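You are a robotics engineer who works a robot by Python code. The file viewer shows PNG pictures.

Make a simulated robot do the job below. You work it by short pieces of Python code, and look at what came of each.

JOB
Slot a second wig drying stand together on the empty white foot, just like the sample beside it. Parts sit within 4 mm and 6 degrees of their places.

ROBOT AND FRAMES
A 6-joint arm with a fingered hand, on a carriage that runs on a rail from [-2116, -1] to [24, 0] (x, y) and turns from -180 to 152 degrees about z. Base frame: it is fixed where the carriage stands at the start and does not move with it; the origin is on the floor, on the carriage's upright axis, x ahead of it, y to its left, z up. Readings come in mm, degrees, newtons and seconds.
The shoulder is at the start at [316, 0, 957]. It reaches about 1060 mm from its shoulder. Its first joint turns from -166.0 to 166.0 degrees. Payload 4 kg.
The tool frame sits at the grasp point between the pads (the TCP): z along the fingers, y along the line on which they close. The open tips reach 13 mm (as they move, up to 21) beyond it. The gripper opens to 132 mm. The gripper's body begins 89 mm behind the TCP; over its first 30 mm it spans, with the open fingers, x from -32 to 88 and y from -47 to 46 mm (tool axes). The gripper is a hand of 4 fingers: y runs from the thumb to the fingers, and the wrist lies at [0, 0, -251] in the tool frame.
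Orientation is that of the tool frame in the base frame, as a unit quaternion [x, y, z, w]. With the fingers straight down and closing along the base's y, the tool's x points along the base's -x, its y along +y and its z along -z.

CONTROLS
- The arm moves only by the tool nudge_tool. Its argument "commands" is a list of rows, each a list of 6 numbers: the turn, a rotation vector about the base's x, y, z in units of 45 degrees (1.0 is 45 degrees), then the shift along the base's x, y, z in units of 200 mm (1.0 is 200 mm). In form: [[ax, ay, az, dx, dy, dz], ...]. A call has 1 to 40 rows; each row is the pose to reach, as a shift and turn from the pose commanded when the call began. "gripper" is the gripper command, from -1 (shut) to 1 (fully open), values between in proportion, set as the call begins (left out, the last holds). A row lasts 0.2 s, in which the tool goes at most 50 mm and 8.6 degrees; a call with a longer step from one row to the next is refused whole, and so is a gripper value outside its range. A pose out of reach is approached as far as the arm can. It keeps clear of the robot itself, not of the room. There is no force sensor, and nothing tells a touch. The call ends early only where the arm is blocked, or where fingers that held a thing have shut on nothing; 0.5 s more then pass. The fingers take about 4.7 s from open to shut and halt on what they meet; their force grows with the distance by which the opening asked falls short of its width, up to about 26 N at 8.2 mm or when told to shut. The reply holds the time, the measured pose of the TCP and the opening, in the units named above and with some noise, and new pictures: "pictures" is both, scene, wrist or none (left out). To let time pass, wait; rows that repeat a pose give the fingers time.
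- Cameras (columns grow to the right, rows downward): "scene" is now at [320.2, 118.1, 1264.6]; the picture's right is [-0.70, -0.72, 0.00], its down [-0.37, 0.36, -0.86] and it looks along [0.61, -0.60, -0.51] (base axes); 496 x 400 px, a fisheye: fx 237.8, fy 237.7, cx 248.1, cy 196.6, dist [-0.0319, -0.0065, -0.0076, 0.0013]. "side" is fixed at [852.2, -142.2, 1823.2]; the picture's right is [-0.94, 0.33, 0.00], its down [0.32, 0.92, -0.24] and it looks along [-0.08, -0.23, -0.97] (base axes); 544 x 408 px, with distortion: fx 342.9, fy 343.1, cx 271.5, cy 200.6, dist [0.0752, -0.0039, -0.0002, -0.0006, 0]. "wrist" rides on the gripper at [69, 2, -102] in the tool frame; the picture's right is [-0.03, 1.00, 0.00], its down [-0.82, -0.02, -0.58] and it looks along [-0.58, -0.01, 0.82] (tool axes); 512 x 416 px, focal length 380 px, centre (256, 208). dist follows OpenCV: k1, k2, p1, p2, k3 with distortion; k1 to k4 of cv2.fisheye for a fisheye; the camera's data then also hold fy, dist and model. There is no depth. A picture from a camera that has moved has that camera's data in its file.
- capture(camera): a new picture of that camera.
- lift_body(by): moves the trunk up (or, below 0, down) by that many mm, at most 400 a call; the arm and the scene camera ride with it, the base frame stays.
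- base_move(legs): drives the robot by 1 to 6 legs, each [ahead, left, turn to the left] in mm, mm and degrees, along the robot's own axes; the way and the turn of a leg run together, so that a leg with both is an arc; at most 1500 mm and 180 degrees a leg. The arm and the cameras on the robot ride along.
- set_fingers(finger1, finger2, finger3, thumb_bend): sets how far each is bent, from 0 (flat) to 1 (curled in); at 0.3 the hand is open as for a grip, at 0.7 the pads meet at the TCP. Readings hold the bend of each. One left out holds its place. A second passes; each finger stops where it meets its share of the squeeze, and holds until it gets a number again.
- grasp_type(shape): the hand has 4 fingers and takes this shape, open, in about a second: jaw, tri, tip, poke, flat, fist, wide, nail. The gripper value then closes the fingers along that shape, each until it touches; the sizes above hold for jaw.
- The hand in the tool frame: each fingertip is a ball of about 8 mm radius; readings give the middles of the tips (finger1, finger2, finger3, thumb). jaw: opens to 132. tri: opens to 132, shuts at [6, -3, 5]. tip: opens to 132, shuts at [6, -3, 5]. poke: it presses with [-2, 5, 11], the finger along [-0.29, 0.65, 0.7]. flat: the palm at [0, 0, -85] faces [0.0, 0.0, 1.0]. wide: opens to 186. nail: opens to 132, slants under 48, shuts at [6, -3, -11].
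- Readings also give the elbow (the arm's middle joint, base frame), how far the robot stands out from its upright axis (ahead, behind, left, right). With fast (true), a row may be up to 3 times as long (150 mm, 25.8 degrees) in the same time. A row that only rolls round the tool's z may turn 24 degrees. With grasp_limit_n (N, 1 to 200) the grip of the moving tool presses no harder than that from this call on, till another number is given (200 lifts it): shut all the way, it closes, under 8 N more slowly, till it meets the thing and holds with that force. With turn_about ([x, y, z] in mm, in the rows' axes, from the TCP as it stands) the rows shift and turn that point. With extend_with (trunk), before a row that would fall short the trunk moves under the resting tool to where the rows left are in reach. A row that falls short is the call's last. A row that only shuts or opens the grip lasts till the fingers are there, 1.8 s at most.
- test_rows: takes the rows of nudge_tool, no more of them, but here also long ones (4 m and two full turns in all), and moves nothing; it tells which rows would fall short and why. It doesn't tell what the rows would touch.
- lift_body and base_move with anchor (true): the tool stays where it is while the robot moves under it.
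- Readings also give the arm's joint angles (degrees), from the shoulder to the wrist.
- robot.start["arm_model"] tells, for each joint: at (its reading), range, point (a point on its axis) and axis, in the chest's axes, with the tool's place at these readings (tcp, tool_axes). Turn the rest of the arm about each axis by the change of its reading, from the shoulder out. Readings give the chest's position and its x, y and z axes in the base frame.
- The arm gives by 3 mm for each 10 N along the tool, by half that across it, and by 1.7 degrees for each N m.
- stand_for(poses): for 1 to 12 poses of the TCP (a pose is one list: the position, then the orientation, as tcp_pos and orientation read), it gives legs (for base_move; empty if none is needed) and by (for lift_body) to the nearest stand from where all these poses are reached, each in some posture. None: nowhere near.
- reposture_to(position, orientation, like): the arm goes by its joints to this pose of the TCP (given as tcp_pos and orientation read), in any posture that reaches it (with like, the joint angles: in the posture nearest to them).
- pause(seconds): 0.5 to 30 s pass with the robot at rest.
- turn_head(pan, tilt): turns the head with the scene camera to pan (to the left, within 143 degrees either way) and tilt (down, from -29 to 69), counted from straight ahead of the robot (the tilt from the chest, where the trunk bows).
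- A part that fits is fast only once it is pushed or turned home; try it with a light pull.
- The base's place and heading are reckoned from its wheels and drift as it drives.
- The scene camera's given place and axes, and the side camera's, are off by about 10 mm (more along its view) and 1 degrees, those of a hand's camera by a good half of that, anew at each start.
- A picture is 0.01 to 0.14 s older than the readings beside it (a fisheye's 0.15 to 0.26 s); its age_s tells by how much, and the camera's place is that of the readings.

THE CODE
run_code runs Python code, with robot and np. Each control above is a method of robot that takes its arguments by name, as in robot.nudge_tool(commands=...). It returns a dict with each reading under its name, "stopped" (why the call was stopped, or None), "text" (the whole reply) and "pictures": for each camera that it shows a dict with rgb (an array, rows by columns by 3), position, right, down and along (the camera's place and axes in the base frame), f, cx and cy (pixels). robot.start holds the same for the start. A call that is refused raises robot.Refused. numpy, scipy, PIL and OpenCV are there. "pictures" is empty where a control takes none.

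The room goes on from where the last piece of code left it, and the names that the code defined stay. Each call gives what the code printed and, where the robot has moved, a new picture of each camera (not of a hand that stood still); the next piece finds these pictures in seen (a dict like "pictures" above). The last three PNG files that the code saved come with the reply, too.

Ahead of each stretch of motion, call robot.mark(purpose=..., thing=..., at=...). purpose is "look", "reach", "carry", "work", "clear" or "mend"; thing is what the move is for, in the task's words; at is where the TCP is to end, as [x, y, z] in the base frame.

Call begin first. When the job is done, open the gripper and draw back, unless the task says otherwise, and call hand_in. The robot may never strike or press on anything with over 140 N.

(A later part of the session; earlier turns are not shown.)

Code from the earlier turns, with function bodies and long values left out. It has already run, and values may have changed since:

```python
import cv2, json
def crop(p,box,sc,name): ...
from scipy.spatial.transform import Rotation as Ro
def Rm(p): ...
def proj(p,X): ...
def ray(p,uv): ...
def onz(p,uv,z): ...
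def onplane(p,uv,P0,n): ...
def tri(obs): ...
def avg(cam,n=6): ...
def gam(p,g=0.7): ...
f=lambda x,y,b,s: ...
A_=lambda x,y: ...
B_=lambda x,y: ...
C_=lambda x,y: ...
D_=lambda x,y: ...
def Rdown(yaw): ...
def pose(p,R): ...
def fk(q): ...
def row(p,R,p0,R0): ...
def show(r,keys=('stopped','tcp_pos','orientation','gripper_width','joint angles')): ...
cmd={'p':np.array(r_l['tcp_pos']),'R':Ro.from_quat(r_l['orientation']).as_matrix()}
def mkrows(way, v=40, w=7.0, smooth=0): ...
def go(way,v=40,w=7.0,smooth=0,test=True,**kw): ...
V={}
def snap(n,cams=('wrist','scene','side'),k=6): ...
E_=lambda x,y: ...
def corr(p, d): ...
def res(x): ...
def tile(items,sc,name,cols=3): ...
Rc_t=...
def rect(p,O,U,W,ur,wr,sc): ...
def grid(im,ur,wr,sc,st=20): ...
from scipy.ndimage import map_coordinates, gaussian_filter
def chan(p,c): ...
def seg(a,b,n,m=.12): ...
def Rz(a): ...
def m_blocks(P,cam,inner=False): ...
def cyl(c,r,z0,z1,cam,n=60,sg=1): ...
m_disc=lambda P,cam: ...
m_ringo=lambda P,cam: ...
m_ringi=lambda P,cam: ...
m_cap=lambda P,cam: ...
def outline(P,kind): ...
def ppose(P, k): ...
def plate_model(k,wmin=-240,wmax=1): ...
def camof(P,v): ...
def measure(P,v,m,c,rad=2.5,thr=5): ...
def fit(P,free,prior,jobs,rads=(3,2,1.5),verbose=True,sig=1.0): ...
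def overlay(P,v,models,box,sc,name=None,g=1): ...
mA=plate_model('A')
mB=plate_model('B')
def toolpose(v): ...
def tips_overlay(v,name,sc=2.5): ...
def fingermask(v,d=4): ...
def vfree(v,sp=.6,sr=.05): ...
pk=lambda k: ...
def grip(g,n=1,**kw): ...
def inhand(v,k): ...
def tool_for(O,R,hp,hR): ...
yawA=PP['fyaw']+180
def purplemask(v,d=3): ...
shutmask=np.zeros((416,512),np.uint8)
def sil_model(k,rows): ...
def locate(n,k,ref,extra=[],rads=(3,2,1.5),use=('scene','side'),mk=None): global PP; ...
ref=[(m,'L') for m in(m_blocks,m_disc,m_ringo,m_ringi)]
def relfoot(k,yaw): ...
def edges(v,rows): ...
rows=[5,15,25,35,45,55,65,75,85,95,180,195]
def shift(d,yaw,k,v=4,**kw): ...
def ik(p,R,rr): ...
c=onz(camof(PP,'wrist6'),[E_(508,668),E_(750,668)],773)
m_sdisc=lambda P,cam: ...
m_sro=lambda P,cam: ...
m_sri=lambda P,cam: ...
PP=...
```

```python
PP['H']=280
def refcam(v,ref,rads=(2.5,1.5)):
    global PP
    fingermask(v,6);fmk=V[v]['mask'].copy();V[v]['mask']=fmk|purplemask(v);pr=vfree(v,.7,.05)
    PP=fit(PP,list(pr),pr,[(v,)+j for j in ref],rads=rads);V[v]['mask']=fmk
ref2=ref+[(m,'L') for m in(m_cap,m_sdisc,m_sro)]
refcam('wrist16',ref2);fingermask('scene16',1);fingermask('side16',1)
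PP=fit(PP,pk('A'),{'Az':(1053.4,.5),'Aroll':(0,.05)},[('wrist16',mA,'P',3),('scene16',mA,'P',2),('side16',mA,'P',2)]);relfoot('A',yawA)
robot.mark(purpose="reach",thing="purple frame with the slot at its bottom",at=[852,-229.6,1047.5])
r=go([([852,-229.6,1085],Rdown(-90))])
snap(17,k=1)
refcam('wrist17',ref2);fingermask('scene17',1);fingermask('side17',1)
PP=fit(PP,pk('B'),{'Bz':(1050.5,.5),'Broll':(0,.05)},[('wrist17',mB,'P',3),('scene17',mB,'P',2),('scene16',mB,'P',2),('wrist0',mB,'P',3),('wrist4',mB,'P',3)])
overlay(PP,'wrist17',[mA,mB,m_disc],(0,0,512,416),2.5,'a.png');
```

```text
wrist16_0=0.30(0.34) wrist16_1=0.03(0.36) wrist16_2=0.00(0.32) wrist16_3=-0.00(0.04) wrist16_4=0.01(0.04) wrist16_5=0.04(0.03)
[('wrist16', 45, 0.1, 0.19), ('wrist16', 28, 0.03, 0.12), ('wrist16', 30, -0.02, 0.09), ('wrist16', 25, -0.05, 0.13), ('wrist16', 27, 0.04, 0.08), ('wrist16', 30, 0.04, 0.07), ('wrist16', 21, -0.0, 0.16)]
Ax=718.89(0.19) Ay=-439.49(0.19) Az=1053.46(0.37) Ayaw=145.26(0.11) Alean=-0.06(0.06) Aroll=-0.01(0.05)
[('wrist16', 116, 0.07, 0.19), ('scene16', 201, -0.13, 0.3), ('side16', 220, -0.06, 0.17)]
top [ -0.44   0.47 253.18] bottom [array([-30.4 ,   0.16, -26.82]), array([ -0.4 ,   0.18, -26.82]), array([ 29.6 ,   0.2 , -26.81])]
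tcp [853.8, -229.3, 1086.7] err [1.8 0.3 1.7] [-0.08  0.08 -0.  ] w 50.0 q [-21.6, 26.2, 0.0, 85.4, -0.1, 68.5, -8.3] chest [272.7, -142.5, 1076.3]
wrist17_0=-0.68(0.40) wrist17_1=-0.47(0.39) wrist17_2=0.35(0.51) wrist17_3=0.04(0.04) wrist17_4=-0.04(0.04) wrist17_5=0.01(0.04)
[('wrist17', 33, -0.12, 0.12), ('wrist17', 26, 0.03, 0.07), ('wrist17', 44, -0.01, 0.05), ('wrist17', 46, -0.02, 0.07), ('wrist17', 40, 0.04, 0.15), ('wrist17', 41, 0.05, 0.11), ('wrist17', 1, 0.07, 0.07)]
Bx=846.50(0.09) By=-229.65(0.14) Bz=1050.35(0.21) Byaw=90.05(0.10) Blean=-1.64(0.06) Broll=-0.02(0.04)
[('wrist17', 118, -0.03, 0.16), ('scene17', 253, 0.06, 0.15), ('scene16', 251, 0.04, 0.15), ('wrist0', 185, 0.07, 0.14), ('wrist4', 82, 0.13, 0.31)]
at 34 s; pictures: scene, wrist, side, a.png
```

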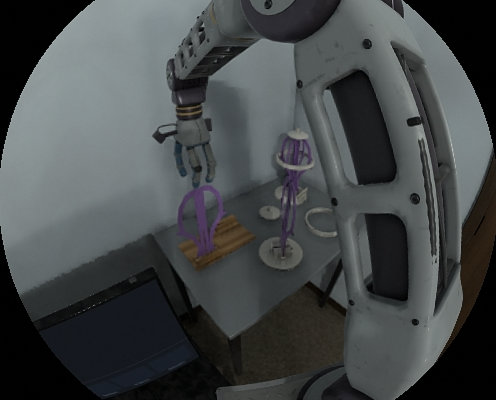

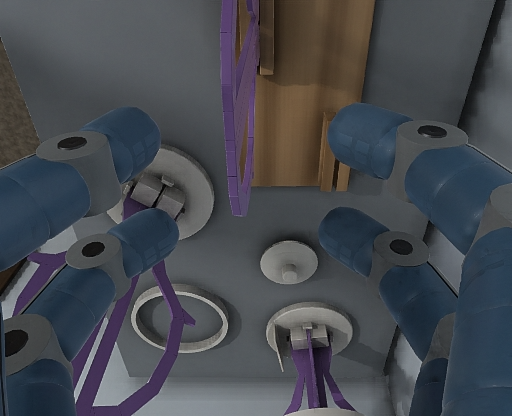

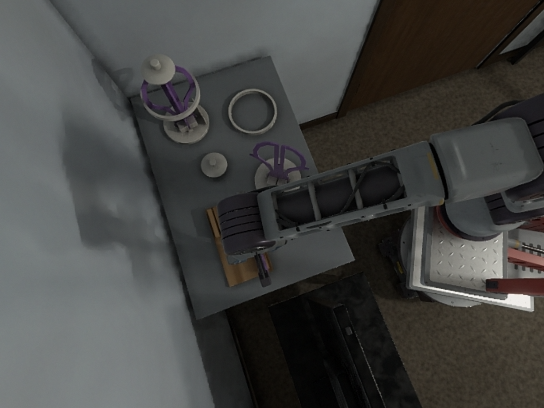

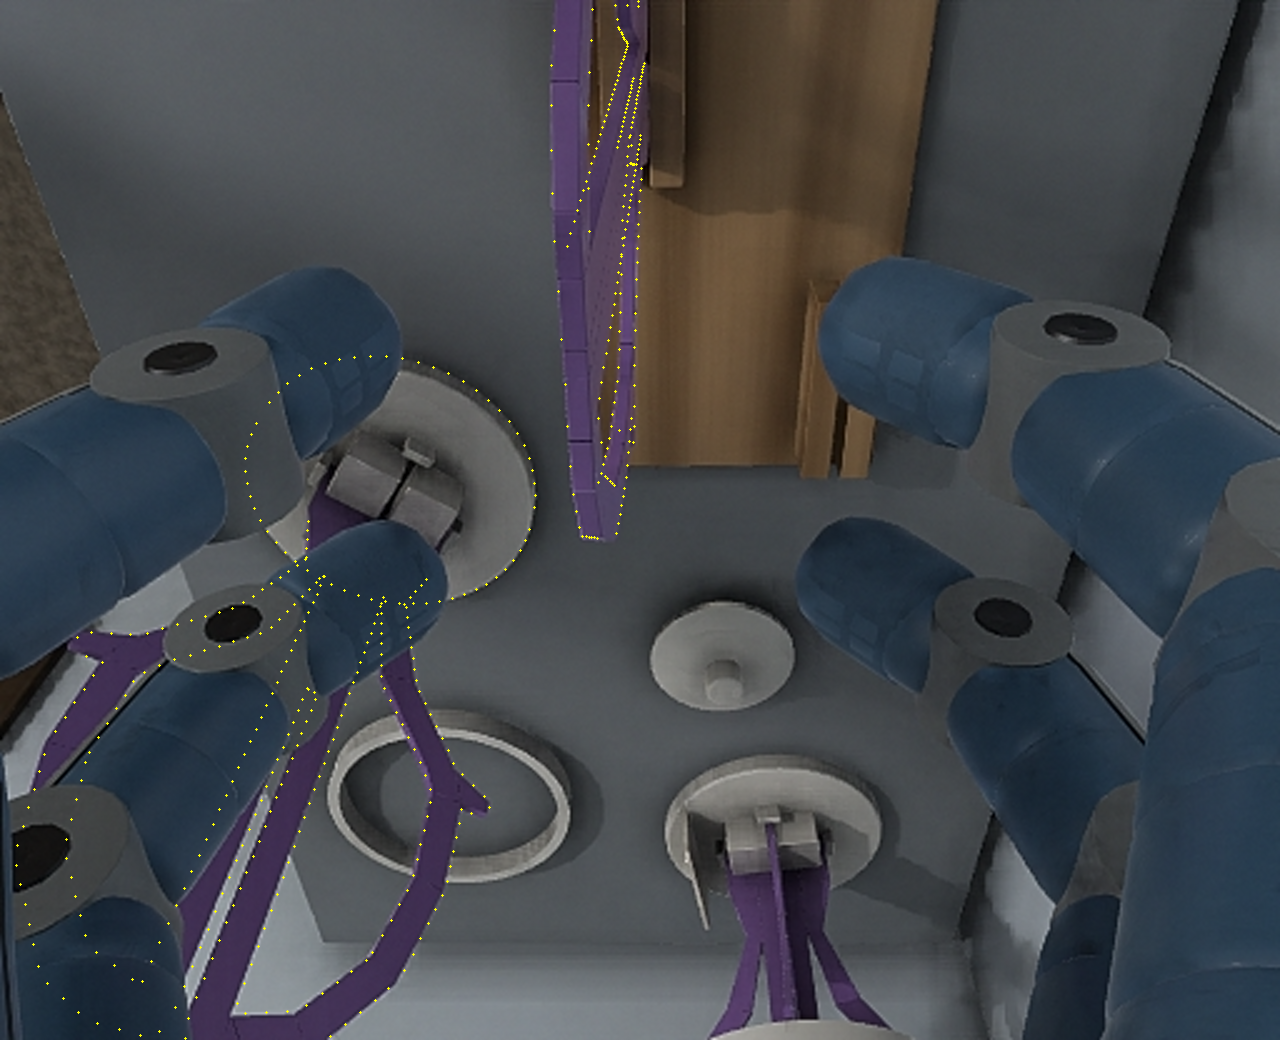

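```python
r=go([([852.5,-229.8,1047.3],Rdown(-90))],v=16)
r=grip(-1)
snap(18,k=1)
tile([(V[v]['rgb'],(160,0,340,290)) for v in('wrist8','wrist18')],3,'b.png',2)
```

```text
tcp [853.6, -229.9, 1048.6] err [ 1.1 -0.1  1.3] [-0.    0.16  0.16] w 50.0 q [-21.5, 27.8, 0.0, 88.9, -0.1, 63.4, -8.5] chest [272.7, -142.6, 1076.3]
None 38.5 [853.6, -230.0, 1048.3] 1.2 [[17.9, 9.1, 3.8], [-18.0, 9.2, 4.4], [-18.0, -4.4, 4.0], [18.5, -4.3, 4.3]] [0.7, 0.7, 0.72, 0.72]
at 39 s; pictures: scene, wrist, side, b.png
```

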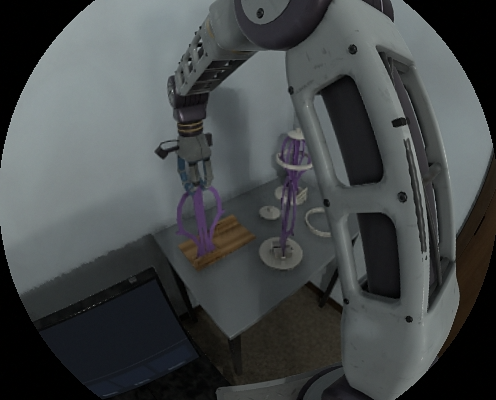

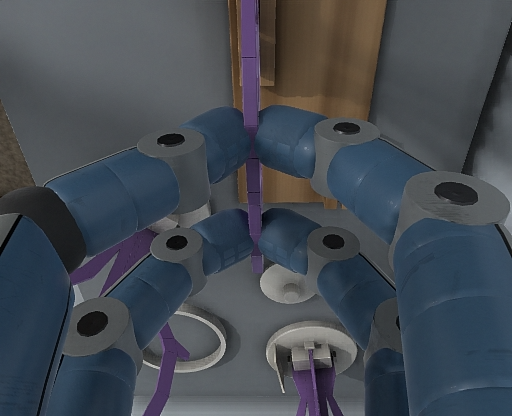

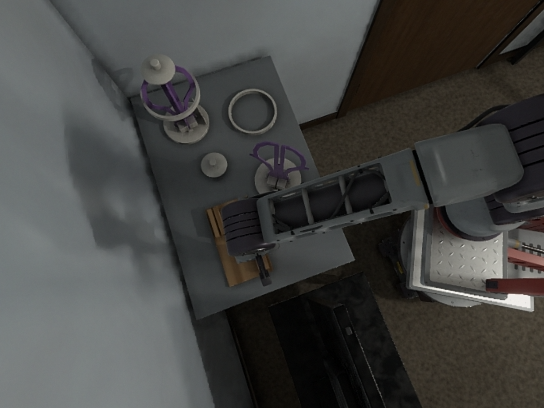

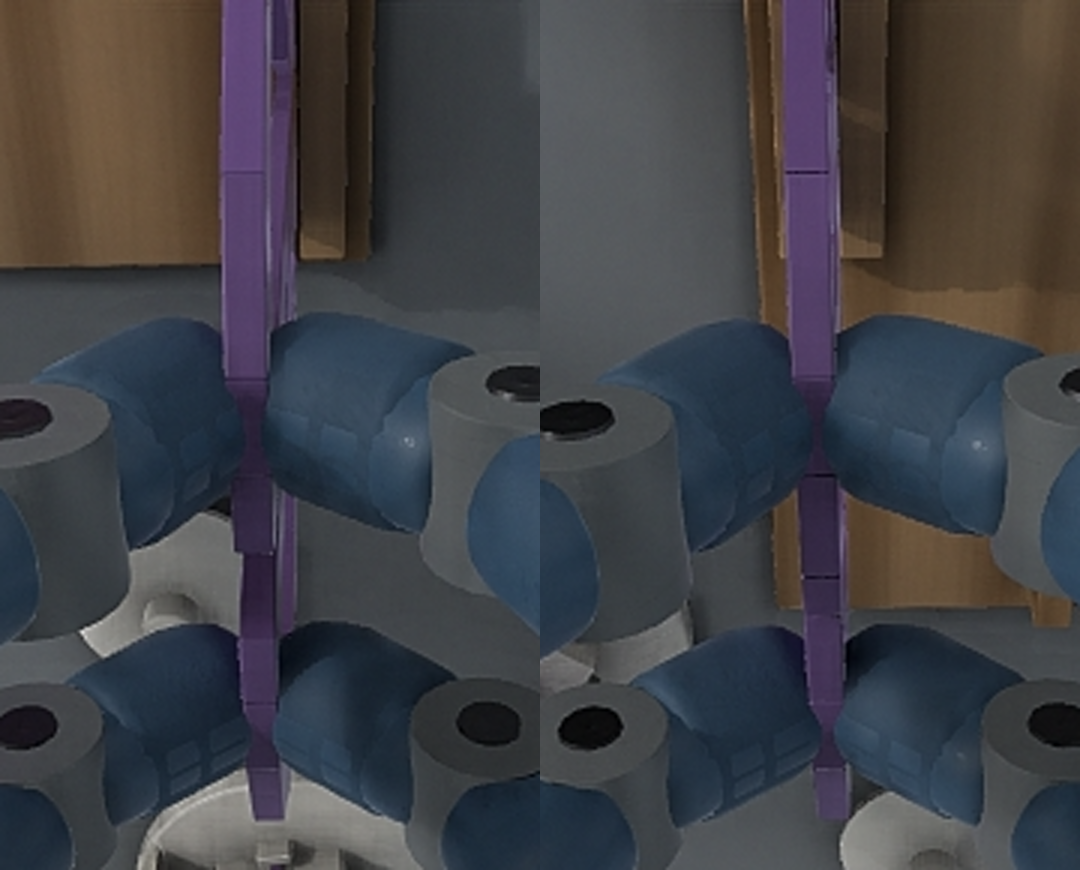

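```python
robot.mark(purpose="carry",thing="purple frame with the slot at its bottom",at=[718,-439,1050])
yawB=PP['fyaw']+90
r=go([([852.5,-229.8,1135],Rdown(-90)),([790,-335,1348],Rdown(yawB-180))],v=25,w=5,smooth=.7)
snap(19,k=1)
o,Rt=toolpose('wrist19');O=o+Rt@[-.5,2.4,-2.5]
PP.update(Bx=O[0],By=O[1],Bz=O[2],Byaw=yawB,Blean=0,Broll=0);mBf=plate_model('B',-300,-25)
overlay(PP,'scene19',[mBf,mA],(180,20,340,270),4,'a.png',.7);overlay(PP,'wrist19',[mA],(160,0,340,290),4,'b.png');overlay(PP,'side19',[mBf,mA],(190,90,330,220),7,'c.png',.7);
```

```text
tcp [789.5, -336.5, 1347.7] err [-0.5 -1.5 -0.3] [ 0.36  0.06 -0.04] w 1.3 q [-9.4, 23.6, 0.0, 48.9, 0.3, 107.7, 14.5] chest [272.7, -142.6, 1076.3]
at 42 s; pictures: scene, wrist, side, a.png, b.png, c.png
```

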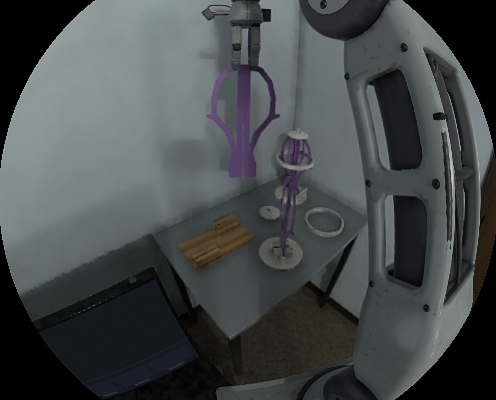

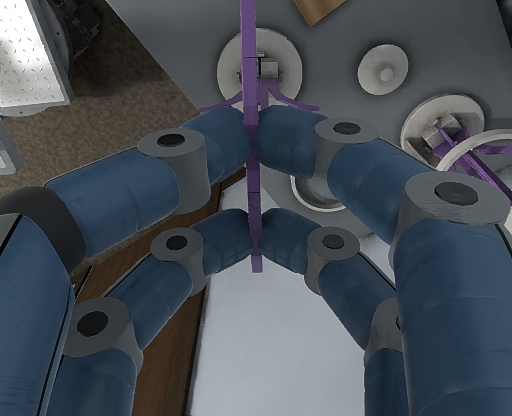

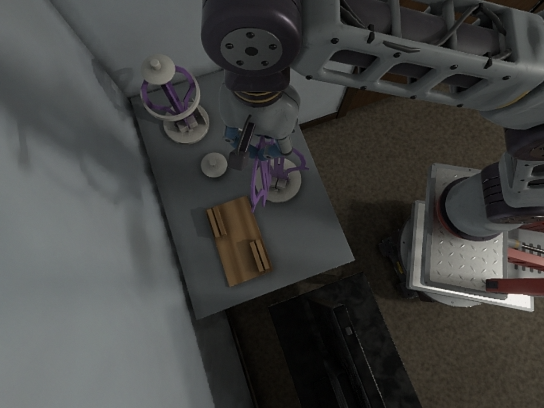

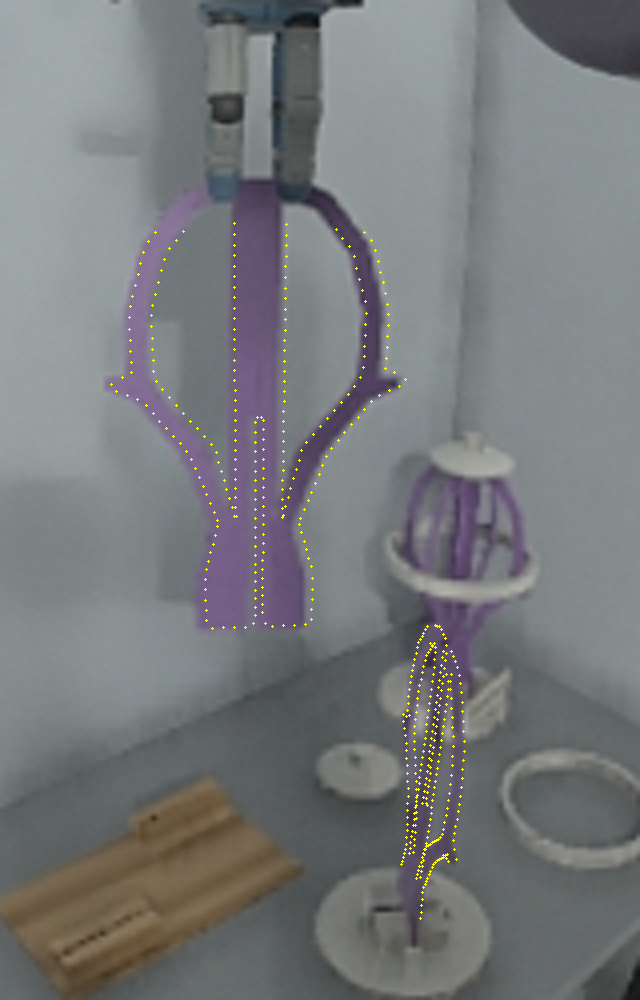

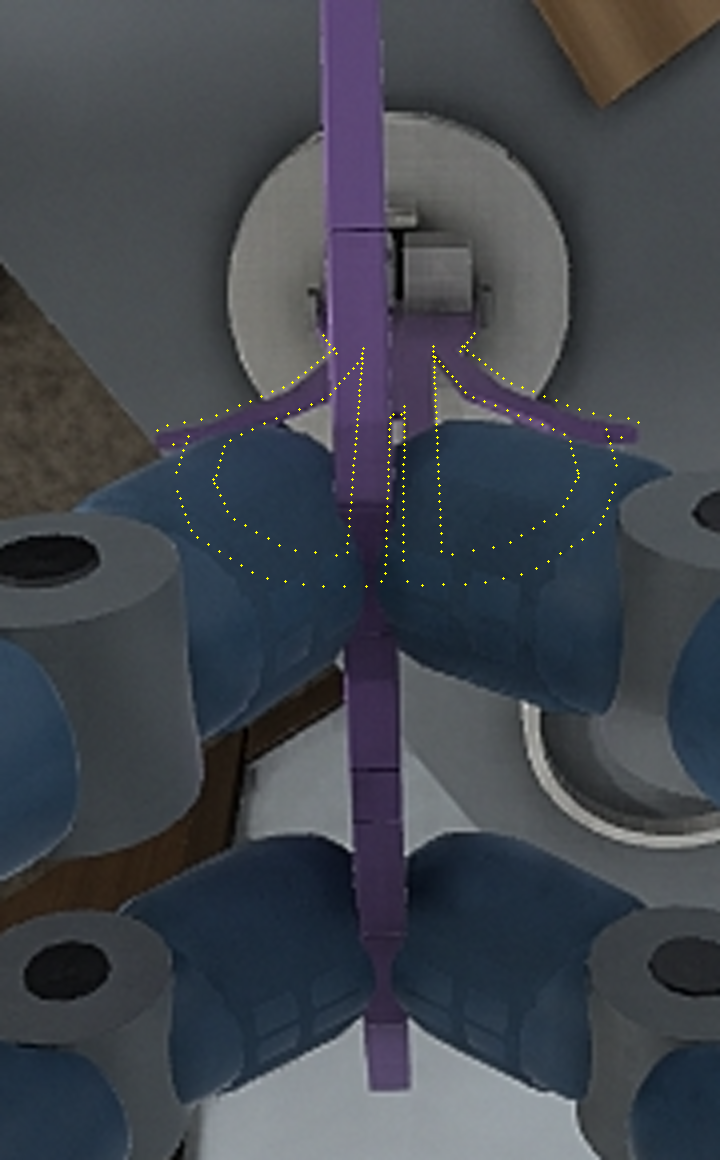

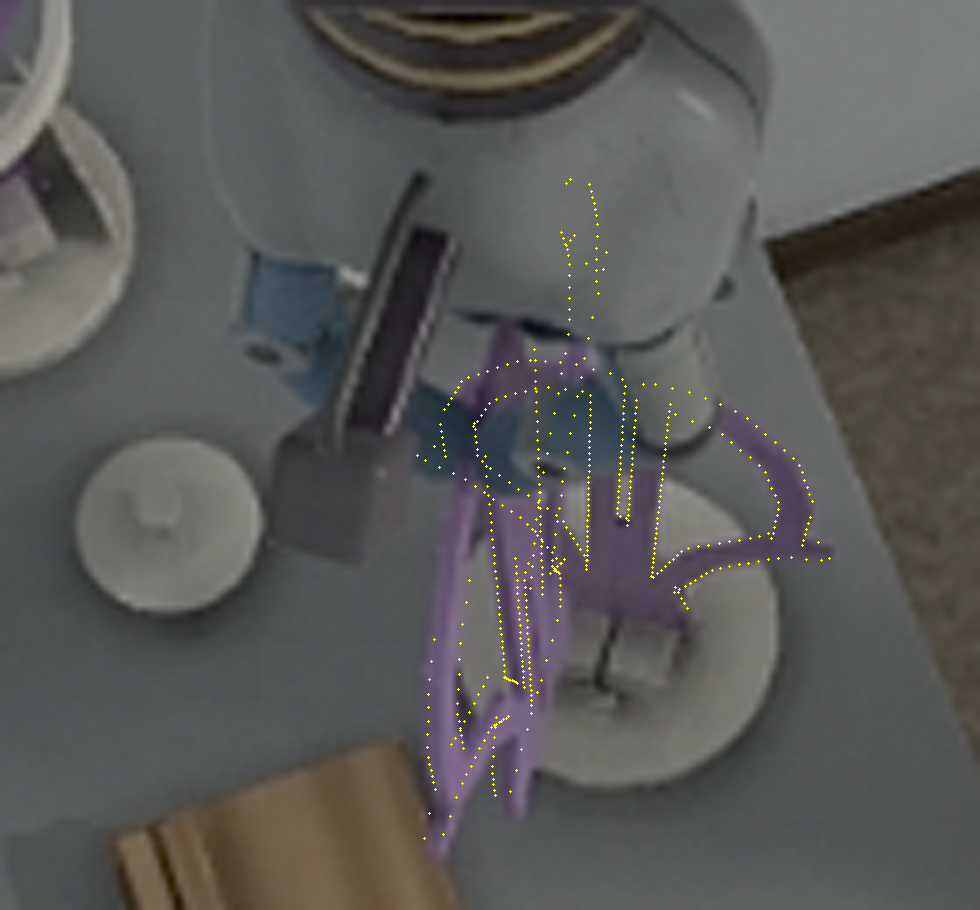

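```python
def polymask(v,polys,add=True):
    m=V[v].get('mask') if add and 'mask' in V[v] else np.zeros(V[v]['rgb'].shape[:2],np.uint8)
    m=m.copy();cv2.fillPoly(m,[np.array(p) for p in polys],1);V[v]['mask']=m
w='wrist19';V[w]['mask']=shutmask|purplemask(w);pr=vfree(w,1,.3)
PP=fit(PP,list(pr),pr,[(w,m,'L') for m in(m_disc,m_cap,m_sdisc,m_sro,m_sri,m_blocks)],rads=(4,2.5,1.5))
fingermask('scene19',1);fingermask('side19',1);polymask('side19',[[(215,0),(300,0),(295,155),(250,162),(225,172)]])
PP['Blean']=1;PP['Broll']=-.5
V[w]['mask']=shutmask*0
rowsB=list(range(3,100,3))+list(range(176,206,3))+list(range(258,266,3))
sm=sil_model('B',rowsB);sm.v=w
o,Rt=toolpose('wrist19');O=o+Rt@[-.5,2.4,-2.5];PP.update(Bx=O[0],By=O[1],Bz=O[2])
PP=fit(PP,pk('B')+['H'],{},[(w,sm,'P',3),('scene19',mBf,'P',2),('side19',mBf,'P',2)],rads=(3,2,1.5,1.5))
print(inhand(w,'B'))
overlay(PP,'scene19',[mBf,mA],(195,50,315,200),7,'a.png',.7);overlay(PP,'side19',[mBf],(230,130,320,220),10,'c.png',.7);
```

```text
wrist19_0=-0.11(0.91) wrist19_1=-0.20(0.89) wrist19_2=-0.31(0.78) wrist19_3=0.19(0.08) wrist19_4=-0.01(0.07) wrist19_5=0.01(0.09)
[('wrist19', 35, 0.07, 0.1), ('wrist19', 40, -0.07, 0.11), ('wrist19', 24, -0.03, 0.12), ('wrist19', 6, 0.01, 0.05), ('wrist19', 4, -0.26, 0.26), ('wrist19', 20, -0.05, 0.1)]
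Bx=793.15(0.24) By=-337.85(0.34) Bz=1351.00(0.49) Byaw=55.78(0.09) Blean=1.13(0.04) Broll=-0.92(0.16) H=277.45(1.17)
[('wrist19', 91, 0.04, 0.13), ('scene19', 263, 0.12, 0.17), ('side19', 129, -0.02, 0.42)]
(array([ 0.4 ,  2.44, -2.12]), array([[ 1.  , -0.01, -0.01],
       [-0.01, -1.  ,  0.01],
       [-0.01, -0.01, -1.  ]]))
at 42 s; pictures: a.png, c.png
```

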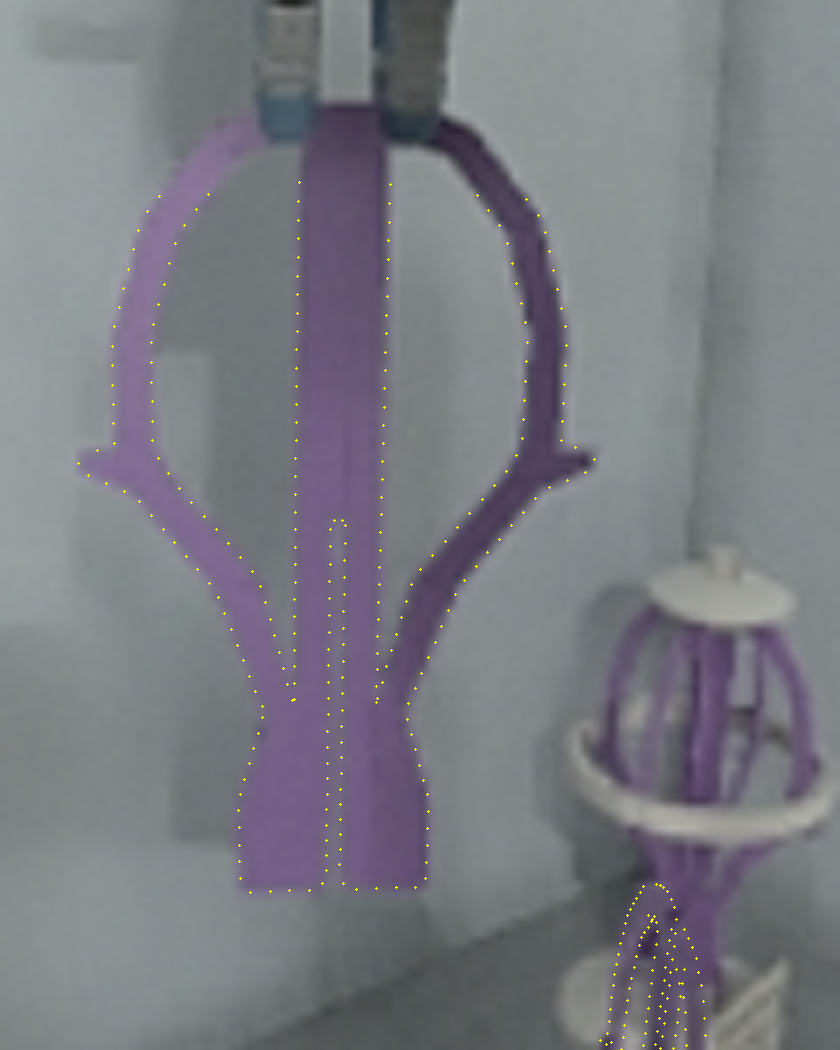

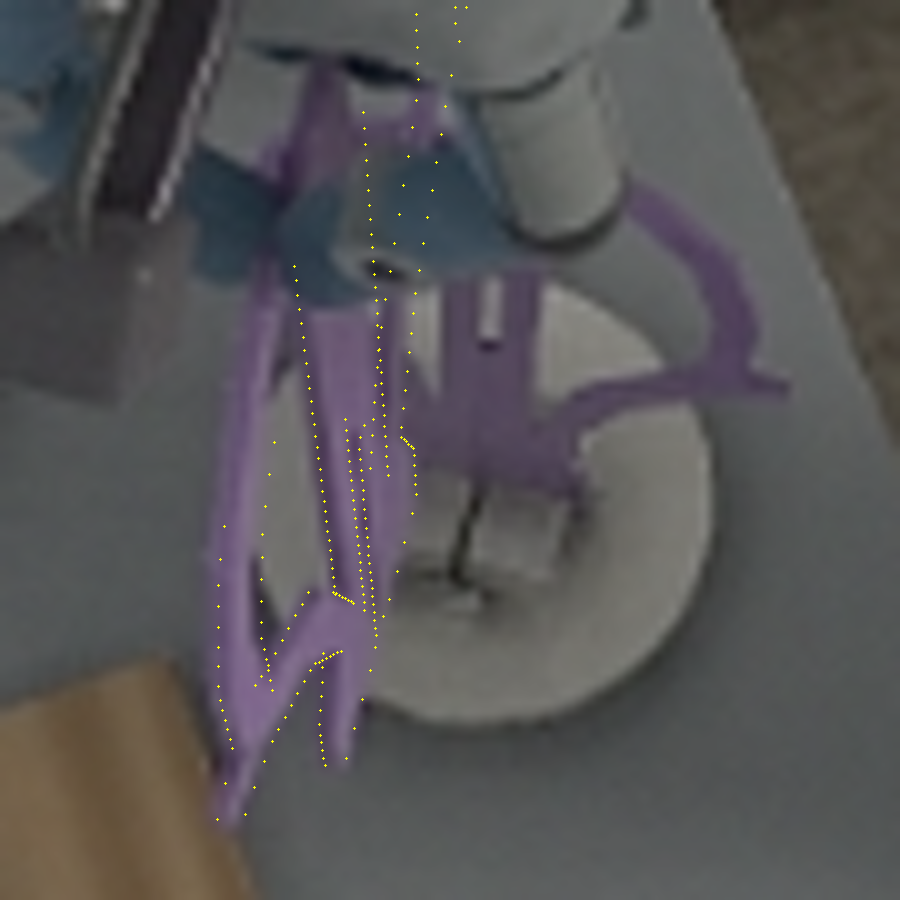

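```python
_pp=ppose
def toolP(P,v):
    p=corr(V[v],[P.get(v+'_%d'%i,0) for i in range(6)]);Rt=Rm(p).T@Rc_t.T;return p['position']-Rt@[68.7,1.8,-101.7],Rt
def ppose(P,k):
    if '@' not in k: return np.array([P[k+'x'],P[k+'y'],P[k+'z']]),Ro.from_euler('ZXY',[P[k+'yaw'],P[k+'lean'],P[k+'roll']],degrees=True).as_matrix()
    n=k[2:];o,Rt=toolP(P,'wrist'+n)
    return o+Rt@[P['hx'],P['hy'+n],P['hz']],Rt@np.diag([1.,-1,-1])@Ro.from_euler('ZXY',[P['hyaw'],P['hl'+n],P['hroll']],degrees=True).as_matrix()
PP.update(hx=0,hz=-2.2,hyaw=.4,hroll=0,hy18=2.4,hy19=2.4,hl18=.4,hl19=.8,H=280)
PP.update(A0x=951.56,A0y=-369.63,A0z=1050.45,A0yaw=90.15,A0lean=1.64,A0roll=0,B0x=846.5,B0y=-229.65,B0z=1050.4,B0yaw=90.05,B0lean=-1.64,B0roll=0)
def noslot(m0,k):
    def m(P,cam):
        X,T,N=m0(P,cam)
        if m.keep is None:
            O,R=ppose(P,k);m.keep=abs(((X-O)@R)[:,0])>6
        return X[m.keep],T[m.keep],N[m.keep]
    m.keep=None;return m
def visible(m0,v,ks,gap=2.5):
    # keep only true outline points with free background beside them
    p=camof(PP,v);sc=4;M=np.zeros((V[v]['rgb'].shape[0]*sc,V[v]['rgb'].shape[1]*sc),np.uint8)
    for k in ks:
        o,i=[np.array(a) for a in outline(PP,k[0])];O,R=ppose(PP,k)
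        for t in np.linspace(-2,2,9):
            L=np.zeros_like(M)
            for poly,val in((o,1),(o*[-1,1],1),(i,0),(i*[-1,1],0)):
                u=proj(p,np.c_[poly[:,0],np.full(len(poly),t),poly[:,1]]@R.T+O);cv2.fillPoly(L,[np.round((u+.5)*sc-.5).astype(np.int32)],val)
            M|=L
    X,T,N=m0(PP,p['position']);u=proj(p,X);t=proj(p,X+T*.2)-u;n=np.c_[-t[:,1],t[:,0]];n/=np.linalg.norm(n,axis=1,keepdims=True);n*=np.sign(((proj(p,X+N*.2)-u)*n).sum(1))[:,None]
    keep=np.ones(len(u),bool)
    for d in np.linspace(.6,gap,5):
        q=(u+n*d+.5)*sc-.5;keep&=map_coordinates(M,[q[:,1],q[:,0]],order=0)==0
    return lambda P,cam:tuple(a[keep] for a in m0(P,cam))
def pj(v,k,ks=None,wmin=-240,wmax=1): return (v,visible(plate_model(k,wmin,wmax),v,ks or [k]),'P',3 if v[0]=='w' else 2)
vfree('wrist18');fingermask('scene18',1)
V['wrist18']['mask']=shutmask|purplemask('wrist18');V['wrist19']['mask']=shutmask|purplemask('wrist19')
_measure=measure
def measure(P,v,m,c,rad=2.5,thr=5):
    if hasattr(m,'v'):
        mk=V[v].pop('mask',None);o=_measure(P,v,m,c,rad,thr)
        if mk is not None: V[v]['mask']=mk
        return o
    return _measure(P,v,m,c,rad,thr)
def sj(n):
    s_=sil_model('B@%d'%n,rowsB);s_.v='wrist%d'%n;return (s_.v,s_,'P',3)
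jobs=[(v,m,'L',4) for v in('scene3','side3') for m in(m_disc,m_ringo,m_ringi,m_cap,m_sdisc)]+[('side3',m,'L',4) for m in(m_blocks,m_sro,m_sri)]
jobs+=[pj(v,k,['A0','B0']) for v in('scene3','side3') for k in('A0','B0')]+[pj('side18','A'),pj('scene19','A',None,-240,-50),pj('scene18','B@18',None,-240,-25)]
jobs+=[pj('scene19','B@19',None,-300,-20),pj('side19','B@19',['A','B@19'],-300),sj(18),sj(19)]
jobs+=[('wrist19',m,'L') for m in(m_disc,m_cap,m_sdisc,m_blocks)]
fingermask('wrist18',8);V['wrist18']['mask']|=purplemask('wrist18');jobs+=[('wrist18',m,'L') for m in(m_cap,m_sdisc,m_ringo,m_ringi)]
prior={g+'_%d'%i:(0,10 if i<3 else 1) for g in('side','scene') for i in range(6)};prior.update(vfree('wrist18',.7,.08));prior.update(vfree('wrist19',1,.2))
free=list(prior)+['hx','hz','hyaw','hroll','hy18','hy19','hl18','hl19','H']
PP=fit(PP,free,prior,jobs,rads=(3,2,1.5,1.5))
O,R=ppose(PP,'B@19');print(O,Ro.from_matrix(R).as_euler('ZXY',degrees=True))
mm=plate_model('B@19',-300)
overlay(PP,'scene19',[mm,mA],(195,50,315,200),7,'a.png',.7);overlay(PP,'side19',[mm],(230,130,320,220),10,'c.png',.7);
```

```text
side_0=4.81(1.00) side_1=2.07(1.38) side_2=-4.35(1.05) side_3=-0.19(0.08) side_4=0.12(0.06) side_5=0.49(0.06) scene_0=2.15(1.19) scene_1=-3.27(1.73) scene_2=-4.36(0.79) scene_3=0.73(0.12) scene_4=0.03(0.09) scene_5=-0.56(0.09) wrist18_0=-0.56(0.53) wrist18_1=-0.13(0.50) wrist18_2=0.49(0.57) wrist18_3=0.07(0.05) wrist18_4=-0.08(0.05) wrist18_5=0.01(0.07) wrist19_0=0.16(0.59) wrist19_1=-0.56(0.71) wrist19_2=-0.67(0.66) wrist19_3=0.15(0.07) wrist19_4=-0.03(0.05) wrist19_5=0.01(0.09) hx=-0.73(0.72) hz=-2.38(0.81) hyaw=0.85(0.07) hroll=-0.65(0.18) hy18=2.47(0.07) hy19=2.50(0.07) hl18=0.20(0.04) hl19=0.87(0.04) H=277.62(1.17)
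[('scene3', 48, 0.16, 0.24), ('scene3', 57, -0.11, 0.15), ('scene3', 49, -0.11, 0.19), ('scene3', 40, -0.02, 0.16), ('scene3', 51, 0.15, 0.2), ('side3', 60, 0.2, 0.22), ('side3', 50, 0.11, 0.11), ('side3', 53, -0.03, 0.11), ('side3', 40, 0.03, 0.07), ('side3', 52, 0.14, 0.16), ('side3', 128, 0.06, 0.1), ('side3', 34, -0.06, 0.12), ('side3', 36, 0.06, 0.13), ('scene3', 170, -0.05, 0.13), ('scene3', 165, -0.01, 0.14), ('side3', 143, -0.06, 0.17), ('side3', 86, -0.12, 0.24), ('side18', 202, -0.03, 0.17), ('scene19', 116, -0.01, 0.23), ('scene18', 171, -0.0, 0.12), ('scene19', 214, 0.07, 0.13), ('side19', 89, 0.01, 0.14), ('wrist18', 92, -0.02, 0.13), ('wrist19', 92, 0.06, 0.15), ('wrist19', 35, 0.06, 0.11), ('wrist19', 40, -0.08, 0.11), ('wrist19', 24, -0.0, 0.08), ('wrist19', 20, -0.07, 0.09), ('wrist18', 18, 0.09, 0.12), ('wrist18', 32, 0.01, 0.08), ('wrist18', 24, 0.03, 0.05), ('wrist18', 24, 0.02, 0.07)]
[ 792.99 -338.59 1351.38] [55.88  1.2  -0.92]
at 42 s; pictures: a.png, c.png
```

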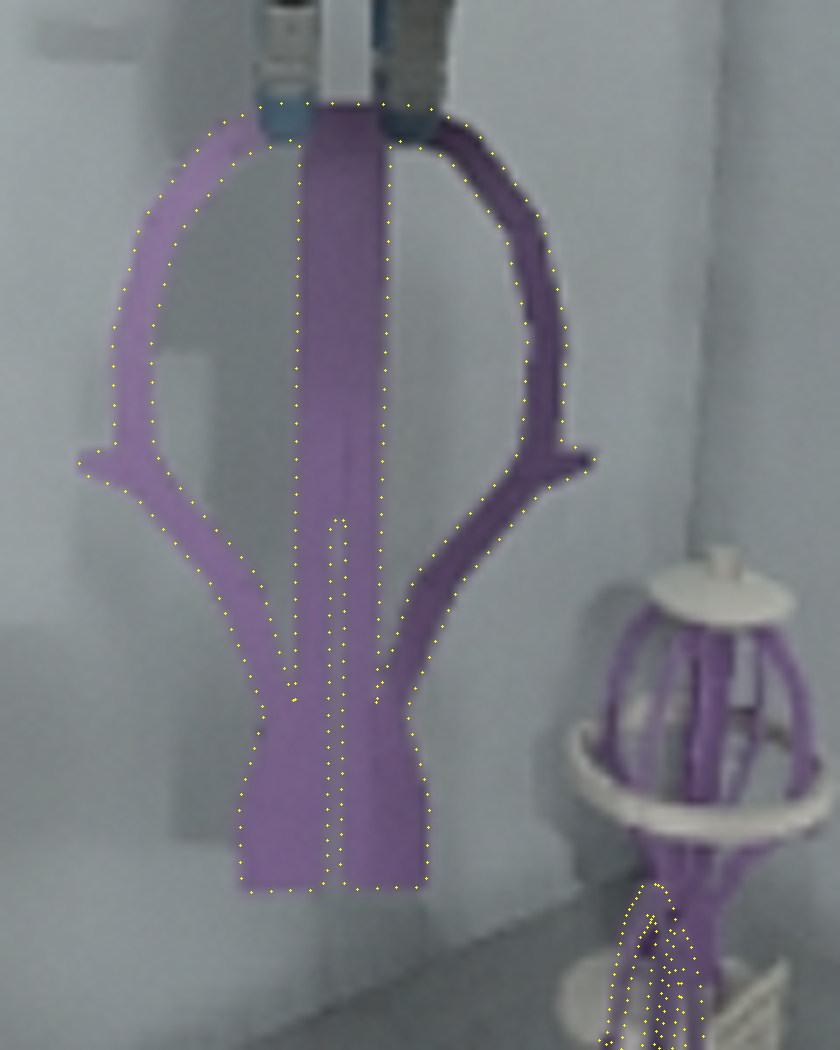

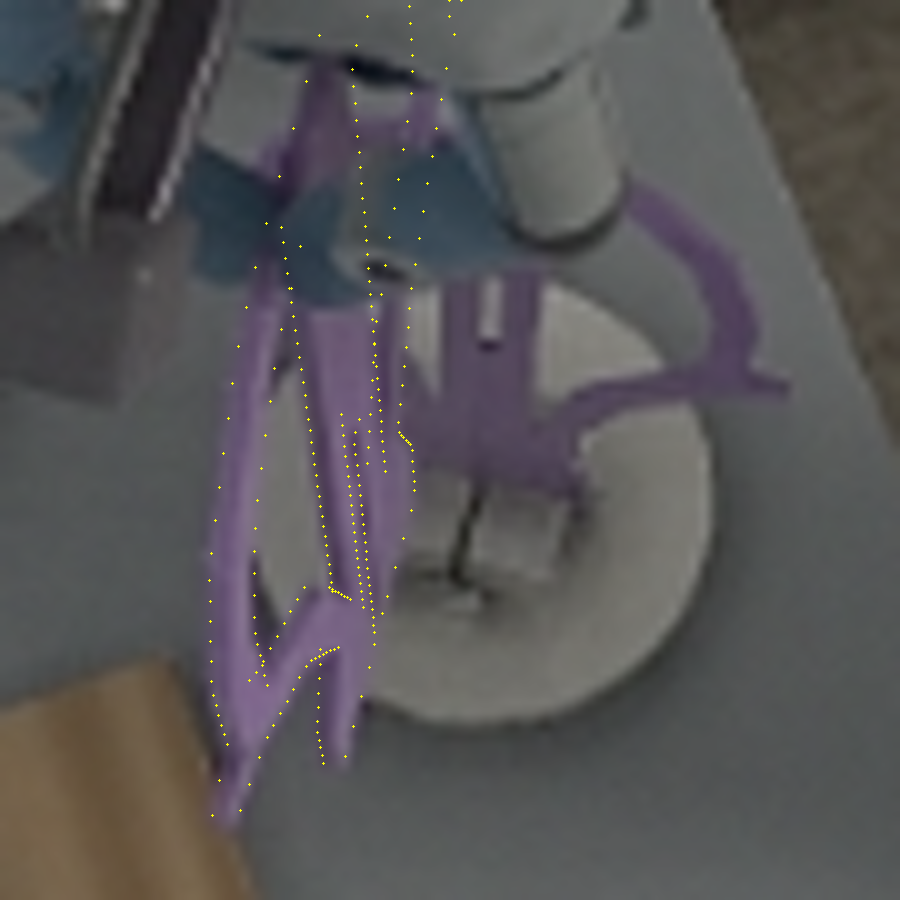

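```python
def delta_to(O,R,O2,R2):
    D=R2@R.T;return np.array(O2)+D@(cmd['p']-O),Ro.from_matrix(D@cmd['R']).as_matrix()
PP['H']=279
tp,tR=delta_to(O,R,[PP['Ax'],PP['Ay'],1340.5],Rz(yawB));print(tp)
r=go([(tp+[8,11,9],tR),(tp,tR)],v=20,smooth=.3)
def locB(n,prev,withA=True,wmin=-300,rads=(3,2,1.5)):
    global PP
    w,sc,sd='wrist%d'%n,'scene%d'%n,'side%d'%n;k='B@%d'%n
    PP['hy%d'%n]=PP['hy%d'%prev];PP['hl%d'%n]=PP['hl%d'%prev]
    V[w]['mask']=shutmask|purplemask(w);pr=vfree(w,1,.2)
    jw=[(w,m,'L') for m in(m_disc,m_ringo,m_ringi,m_cap,m_sdisc,m_blocks)]
    PP=fit(PP,list(pr),pr,jw,rads=(4,2),verbose=False)
    fingermask(sc,1);fingermask(sd,1)
    V[w]['mask']=shutmask.copy();V[w]['mask'][:,232:266]=1
    prior=dict(pr);prior.update({a:(PP[a],s_) for a,s_ in(('hx',.3),('hz',.3),('hroll',.1),('hyaw',.2),('Az',.3),('Aroll',.03),('Ayaw',.3),('Ax',2),('Ay',2),('Alean',.4))})
    for rad in rads:
        jobs=[j for j in jw if j[1] is not m_blocks]+[sj(n),pj(w,'A'),pj(sc,k,['A',k],wmin,-20),pj(sd,k,['A',k],wmin,-20),pj(sc,'A',['A',k],-240,-50),pj(sd,'A',['A',k])]
        PP=fit(PP,list(prior)+['hy%d'%n,'hl%d'%n],prior,jobs,rads=(rad,),verbose=rad==rads[-1])
    O,R=ppose(PP,k);F=np.array([PP['fx'],PP['fy'],0]);Q=Rz(yawB);OA,RA=ppose(PP,'A')
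    print('B angles',Ro.from_matrix(Q.T@R).as_euler('ZXY',degrees=True),'top',(O-F)@Q,'mid',(O-R[:,2]*140-F)@Q,'bottom',(O-R[:,2]*PP['H']-F)@Q)
    print('A top',(OA-F)@Q,'mid',(OA-RA[:,2]*140-F)@Q,'bottom',(OA-RA[:,2]*279-F)@Q)
    return O,R
snap(20,k=1)
O,R=locB(20,19)
mm=plate_model('B@20',-300)
overlay(PP,'scene20',[mm,mA],(245,110,345,230),8,'a.png',.7);overlay(PP,'side20',[mm,mA],(235,80,325,190),9,'c.png',.7);overlay(PP,'wrist20',[mA],(150,0,350,120),5,'b.png');
```

```text
[ 715.97 -435.95 1337.01]
tcp [716.0, -436.0, 1338.3] err [ 0.03 -0.05  1.29] [0.11 0.3  0.19] w 1.2 q [2.9, 17.9, 0.0, 59.3, -1.1, 101.8, 2.2] chest [272.7, -142.6, 1076.3]
wrist20_0=0.59(0.38) wrist20_1=0.23(0.48) wrist20_2=0.16(0.45) wrist20_3=0.09(0.05) wrist20_4=-0.21(0.04) wrist20_5=-0.00(0.07) hx=-0.76(0.26) hz=-2.34(0.28) hroll=-0.67(0.09) hyaw=0.81(0.09) Az=1053.39(0.29) Aroll=-0.01(0.03) Ayaw=145.30(0.15) Ax=718.66(0.23) Ay=-439.39(0.27) Alean=-0.10(0.13) hy20=2.59(0.07) hl20=0.73(0.05)
[('wrist20', 15, 0.03, 0.16), ('wrist20', 24, -0.02, 0.07), ('wrist20', 28, -0.04, 0.06), ('wrist20', 8, -0.03, 0.08), ('wrist20', 46, -0.01, 0.09), ('wrist20', 89, 0.02, 0.16), ('wrist20', 83, -0.0, 0.11), ('scene20', 201, 0.08, 0.16), ('side20', 70, 0.15, 0.21), ('scene20', 114, 0.01, 0.17), ('side20', 191, -0.02, 0.12)]
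B angles [ 0.24 -0.19  0.38] top [   0.51   -0.06 1340.06] mid [  -0.41   -0.52 1200.06] bottom [  -1.32   -0.97 1061.07]
A top [  -0.53   -0.19 1053.39] mid [ -0.27  -0.17 913.39] bottom [ -0.02  -0.15 774.39]
at 44 s; pictures: scene, wrist, side, a.png, c.png, b.png
```

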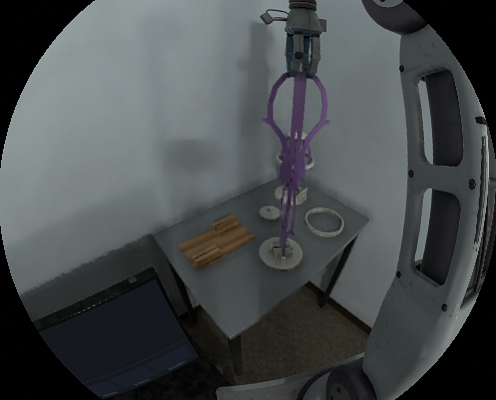

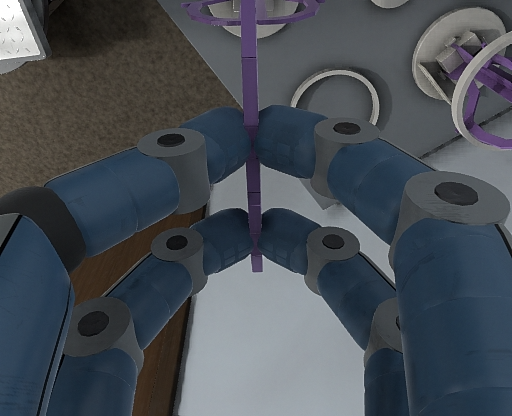

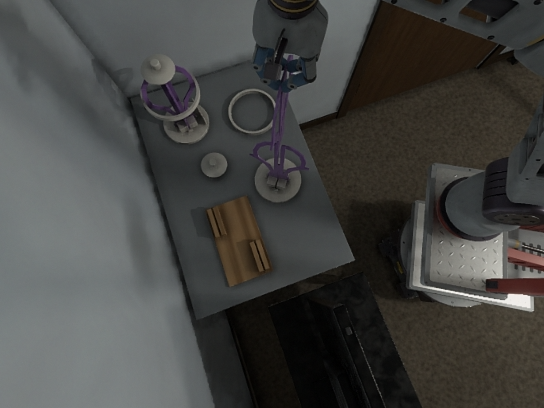

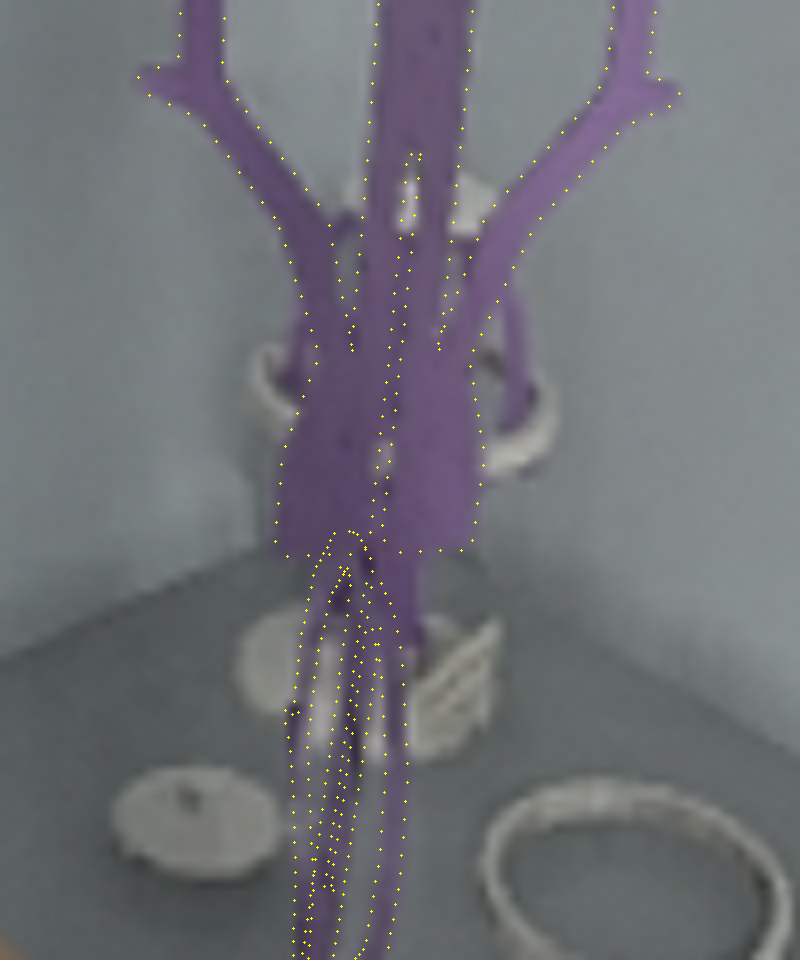

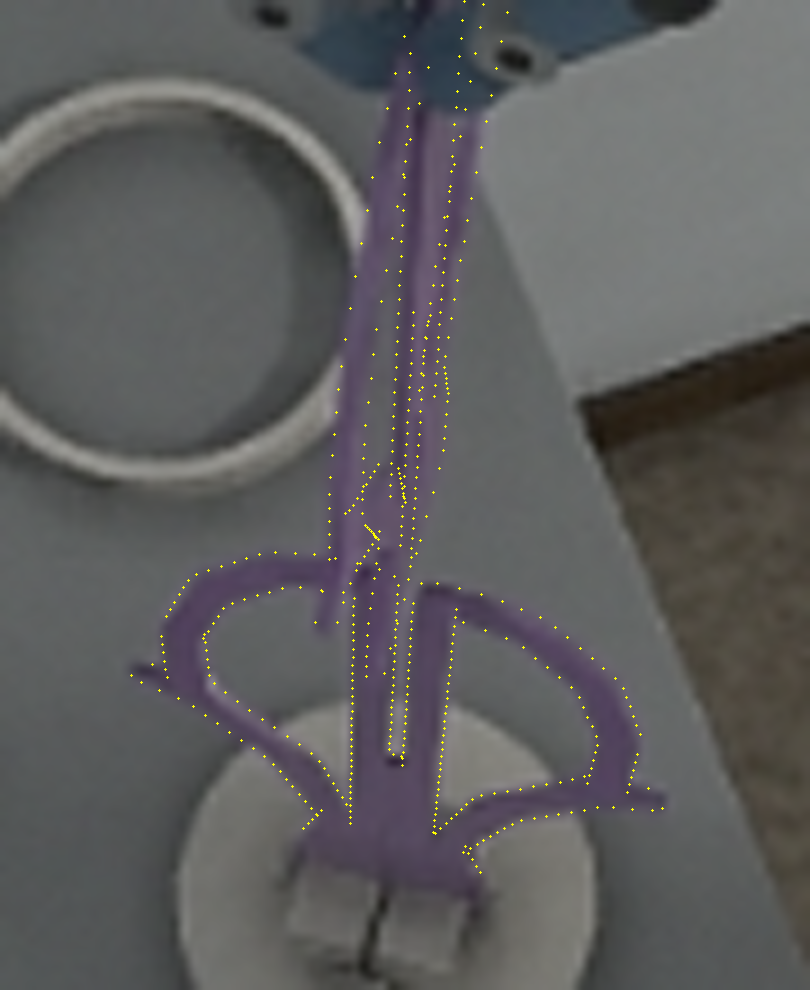

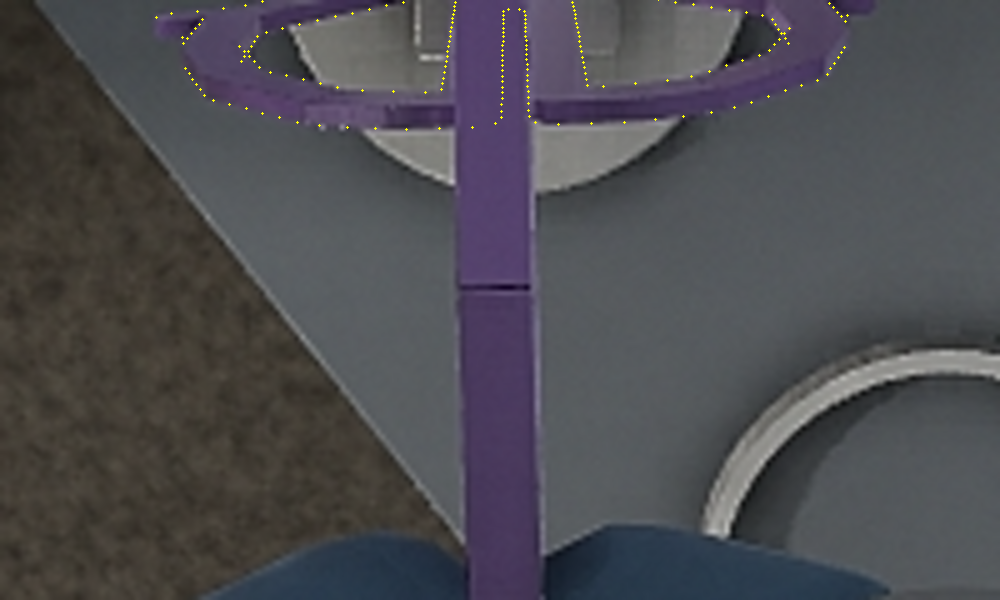

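```python
robot.mark(purpose="work",thing="purple frame with the slot at its bottom",at=[716,-436,1050])
F=np.array([PP['fx'],PP['fy'],0]);Q=Rz(yawB)
tp,tR=delta_to(O,R,F+Q@[-.4,-.15,1335],Q)
r=go([(tp,tR),(tp-[0,0,37],tR)],v=3.5)
snap(21,k=1)
O,R=locB(21,20)
mm=plate_model('B@21',-300)
overlay(PP,'scene21',[mm,mA],(245,110,345,230),8,'a.png',.7);overlay(PP,'side21',[mm,mA],(235,80,325,190),9,'c.png',.7);tile([(V[v]['rgb'],(160,0,340,290)) for v in('wrist20','wrist21')],3,'b.png',2)
```

```text
tcp [716.5, -435.2, 1295.7] err [0.96 1.51 0.74] [-0.09 -0.05 -0.18] w 1.7 q [3.3, 16.1, 0.0, 68.6, -0.6, 94.3, 2.5] chest [272.7, -142.6, 1076.3]
wrist21_0=1.62(0.44) wrist21_1=0.24(0.49) wrist21_2=-0.01(0.46) wrist21_3=0.12(0.05) wrist21_4=-0.13(0.05) wrist21_5=-0.02(0.07) hx=-0.61(0.26) hz=-2.37(0.28) hroll=-0.75(0.09) hyaw=1.10(0.09) Az=1053.30(0.29) Aroll=-0.01(0.03) Ayaw=145.31(0.12) Ax=719.29(0.22) Ay=-438.22(0.26) Alean=0.17(0.11) hy21=1.90(0.08) hl21=0.04(0.05)
[('wrist21', 15, 0.02, 0.05), ('wrist21', 20, -0.03, 0.11), ('wrist21', 24, -0.03, 0.07), ('wrist21', 11, -0.05, 0.09), ('wrist21', 34, 0.0, 0.09), ('wrist21', 81, 0.01, 0.17), ('wrist21', 116, 0.01, 0.12), ('scene21', 202, 0.09, 0.2), ('side21', 51, 0.04, 0.2), ('scene21', 106, -0.08, 0.24), ('side21', 182, -0.05, 0.13)]
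B angles [ 0.05 -0.89 -0.15] top [  -0.52    0.6  1298.18] mid [  -0.15   -1.57 1158.2 ] bottom [   0.22   -3.73 1019.21]
A top [   0.8    -0.05 1053.3 ] mid [  0.38  -0.03 913.3 ] bottom [ -0.04  -0.   774.3 ]
at 48 s; pictures: scene, wrist, side, a.png, c.png, b.png
```

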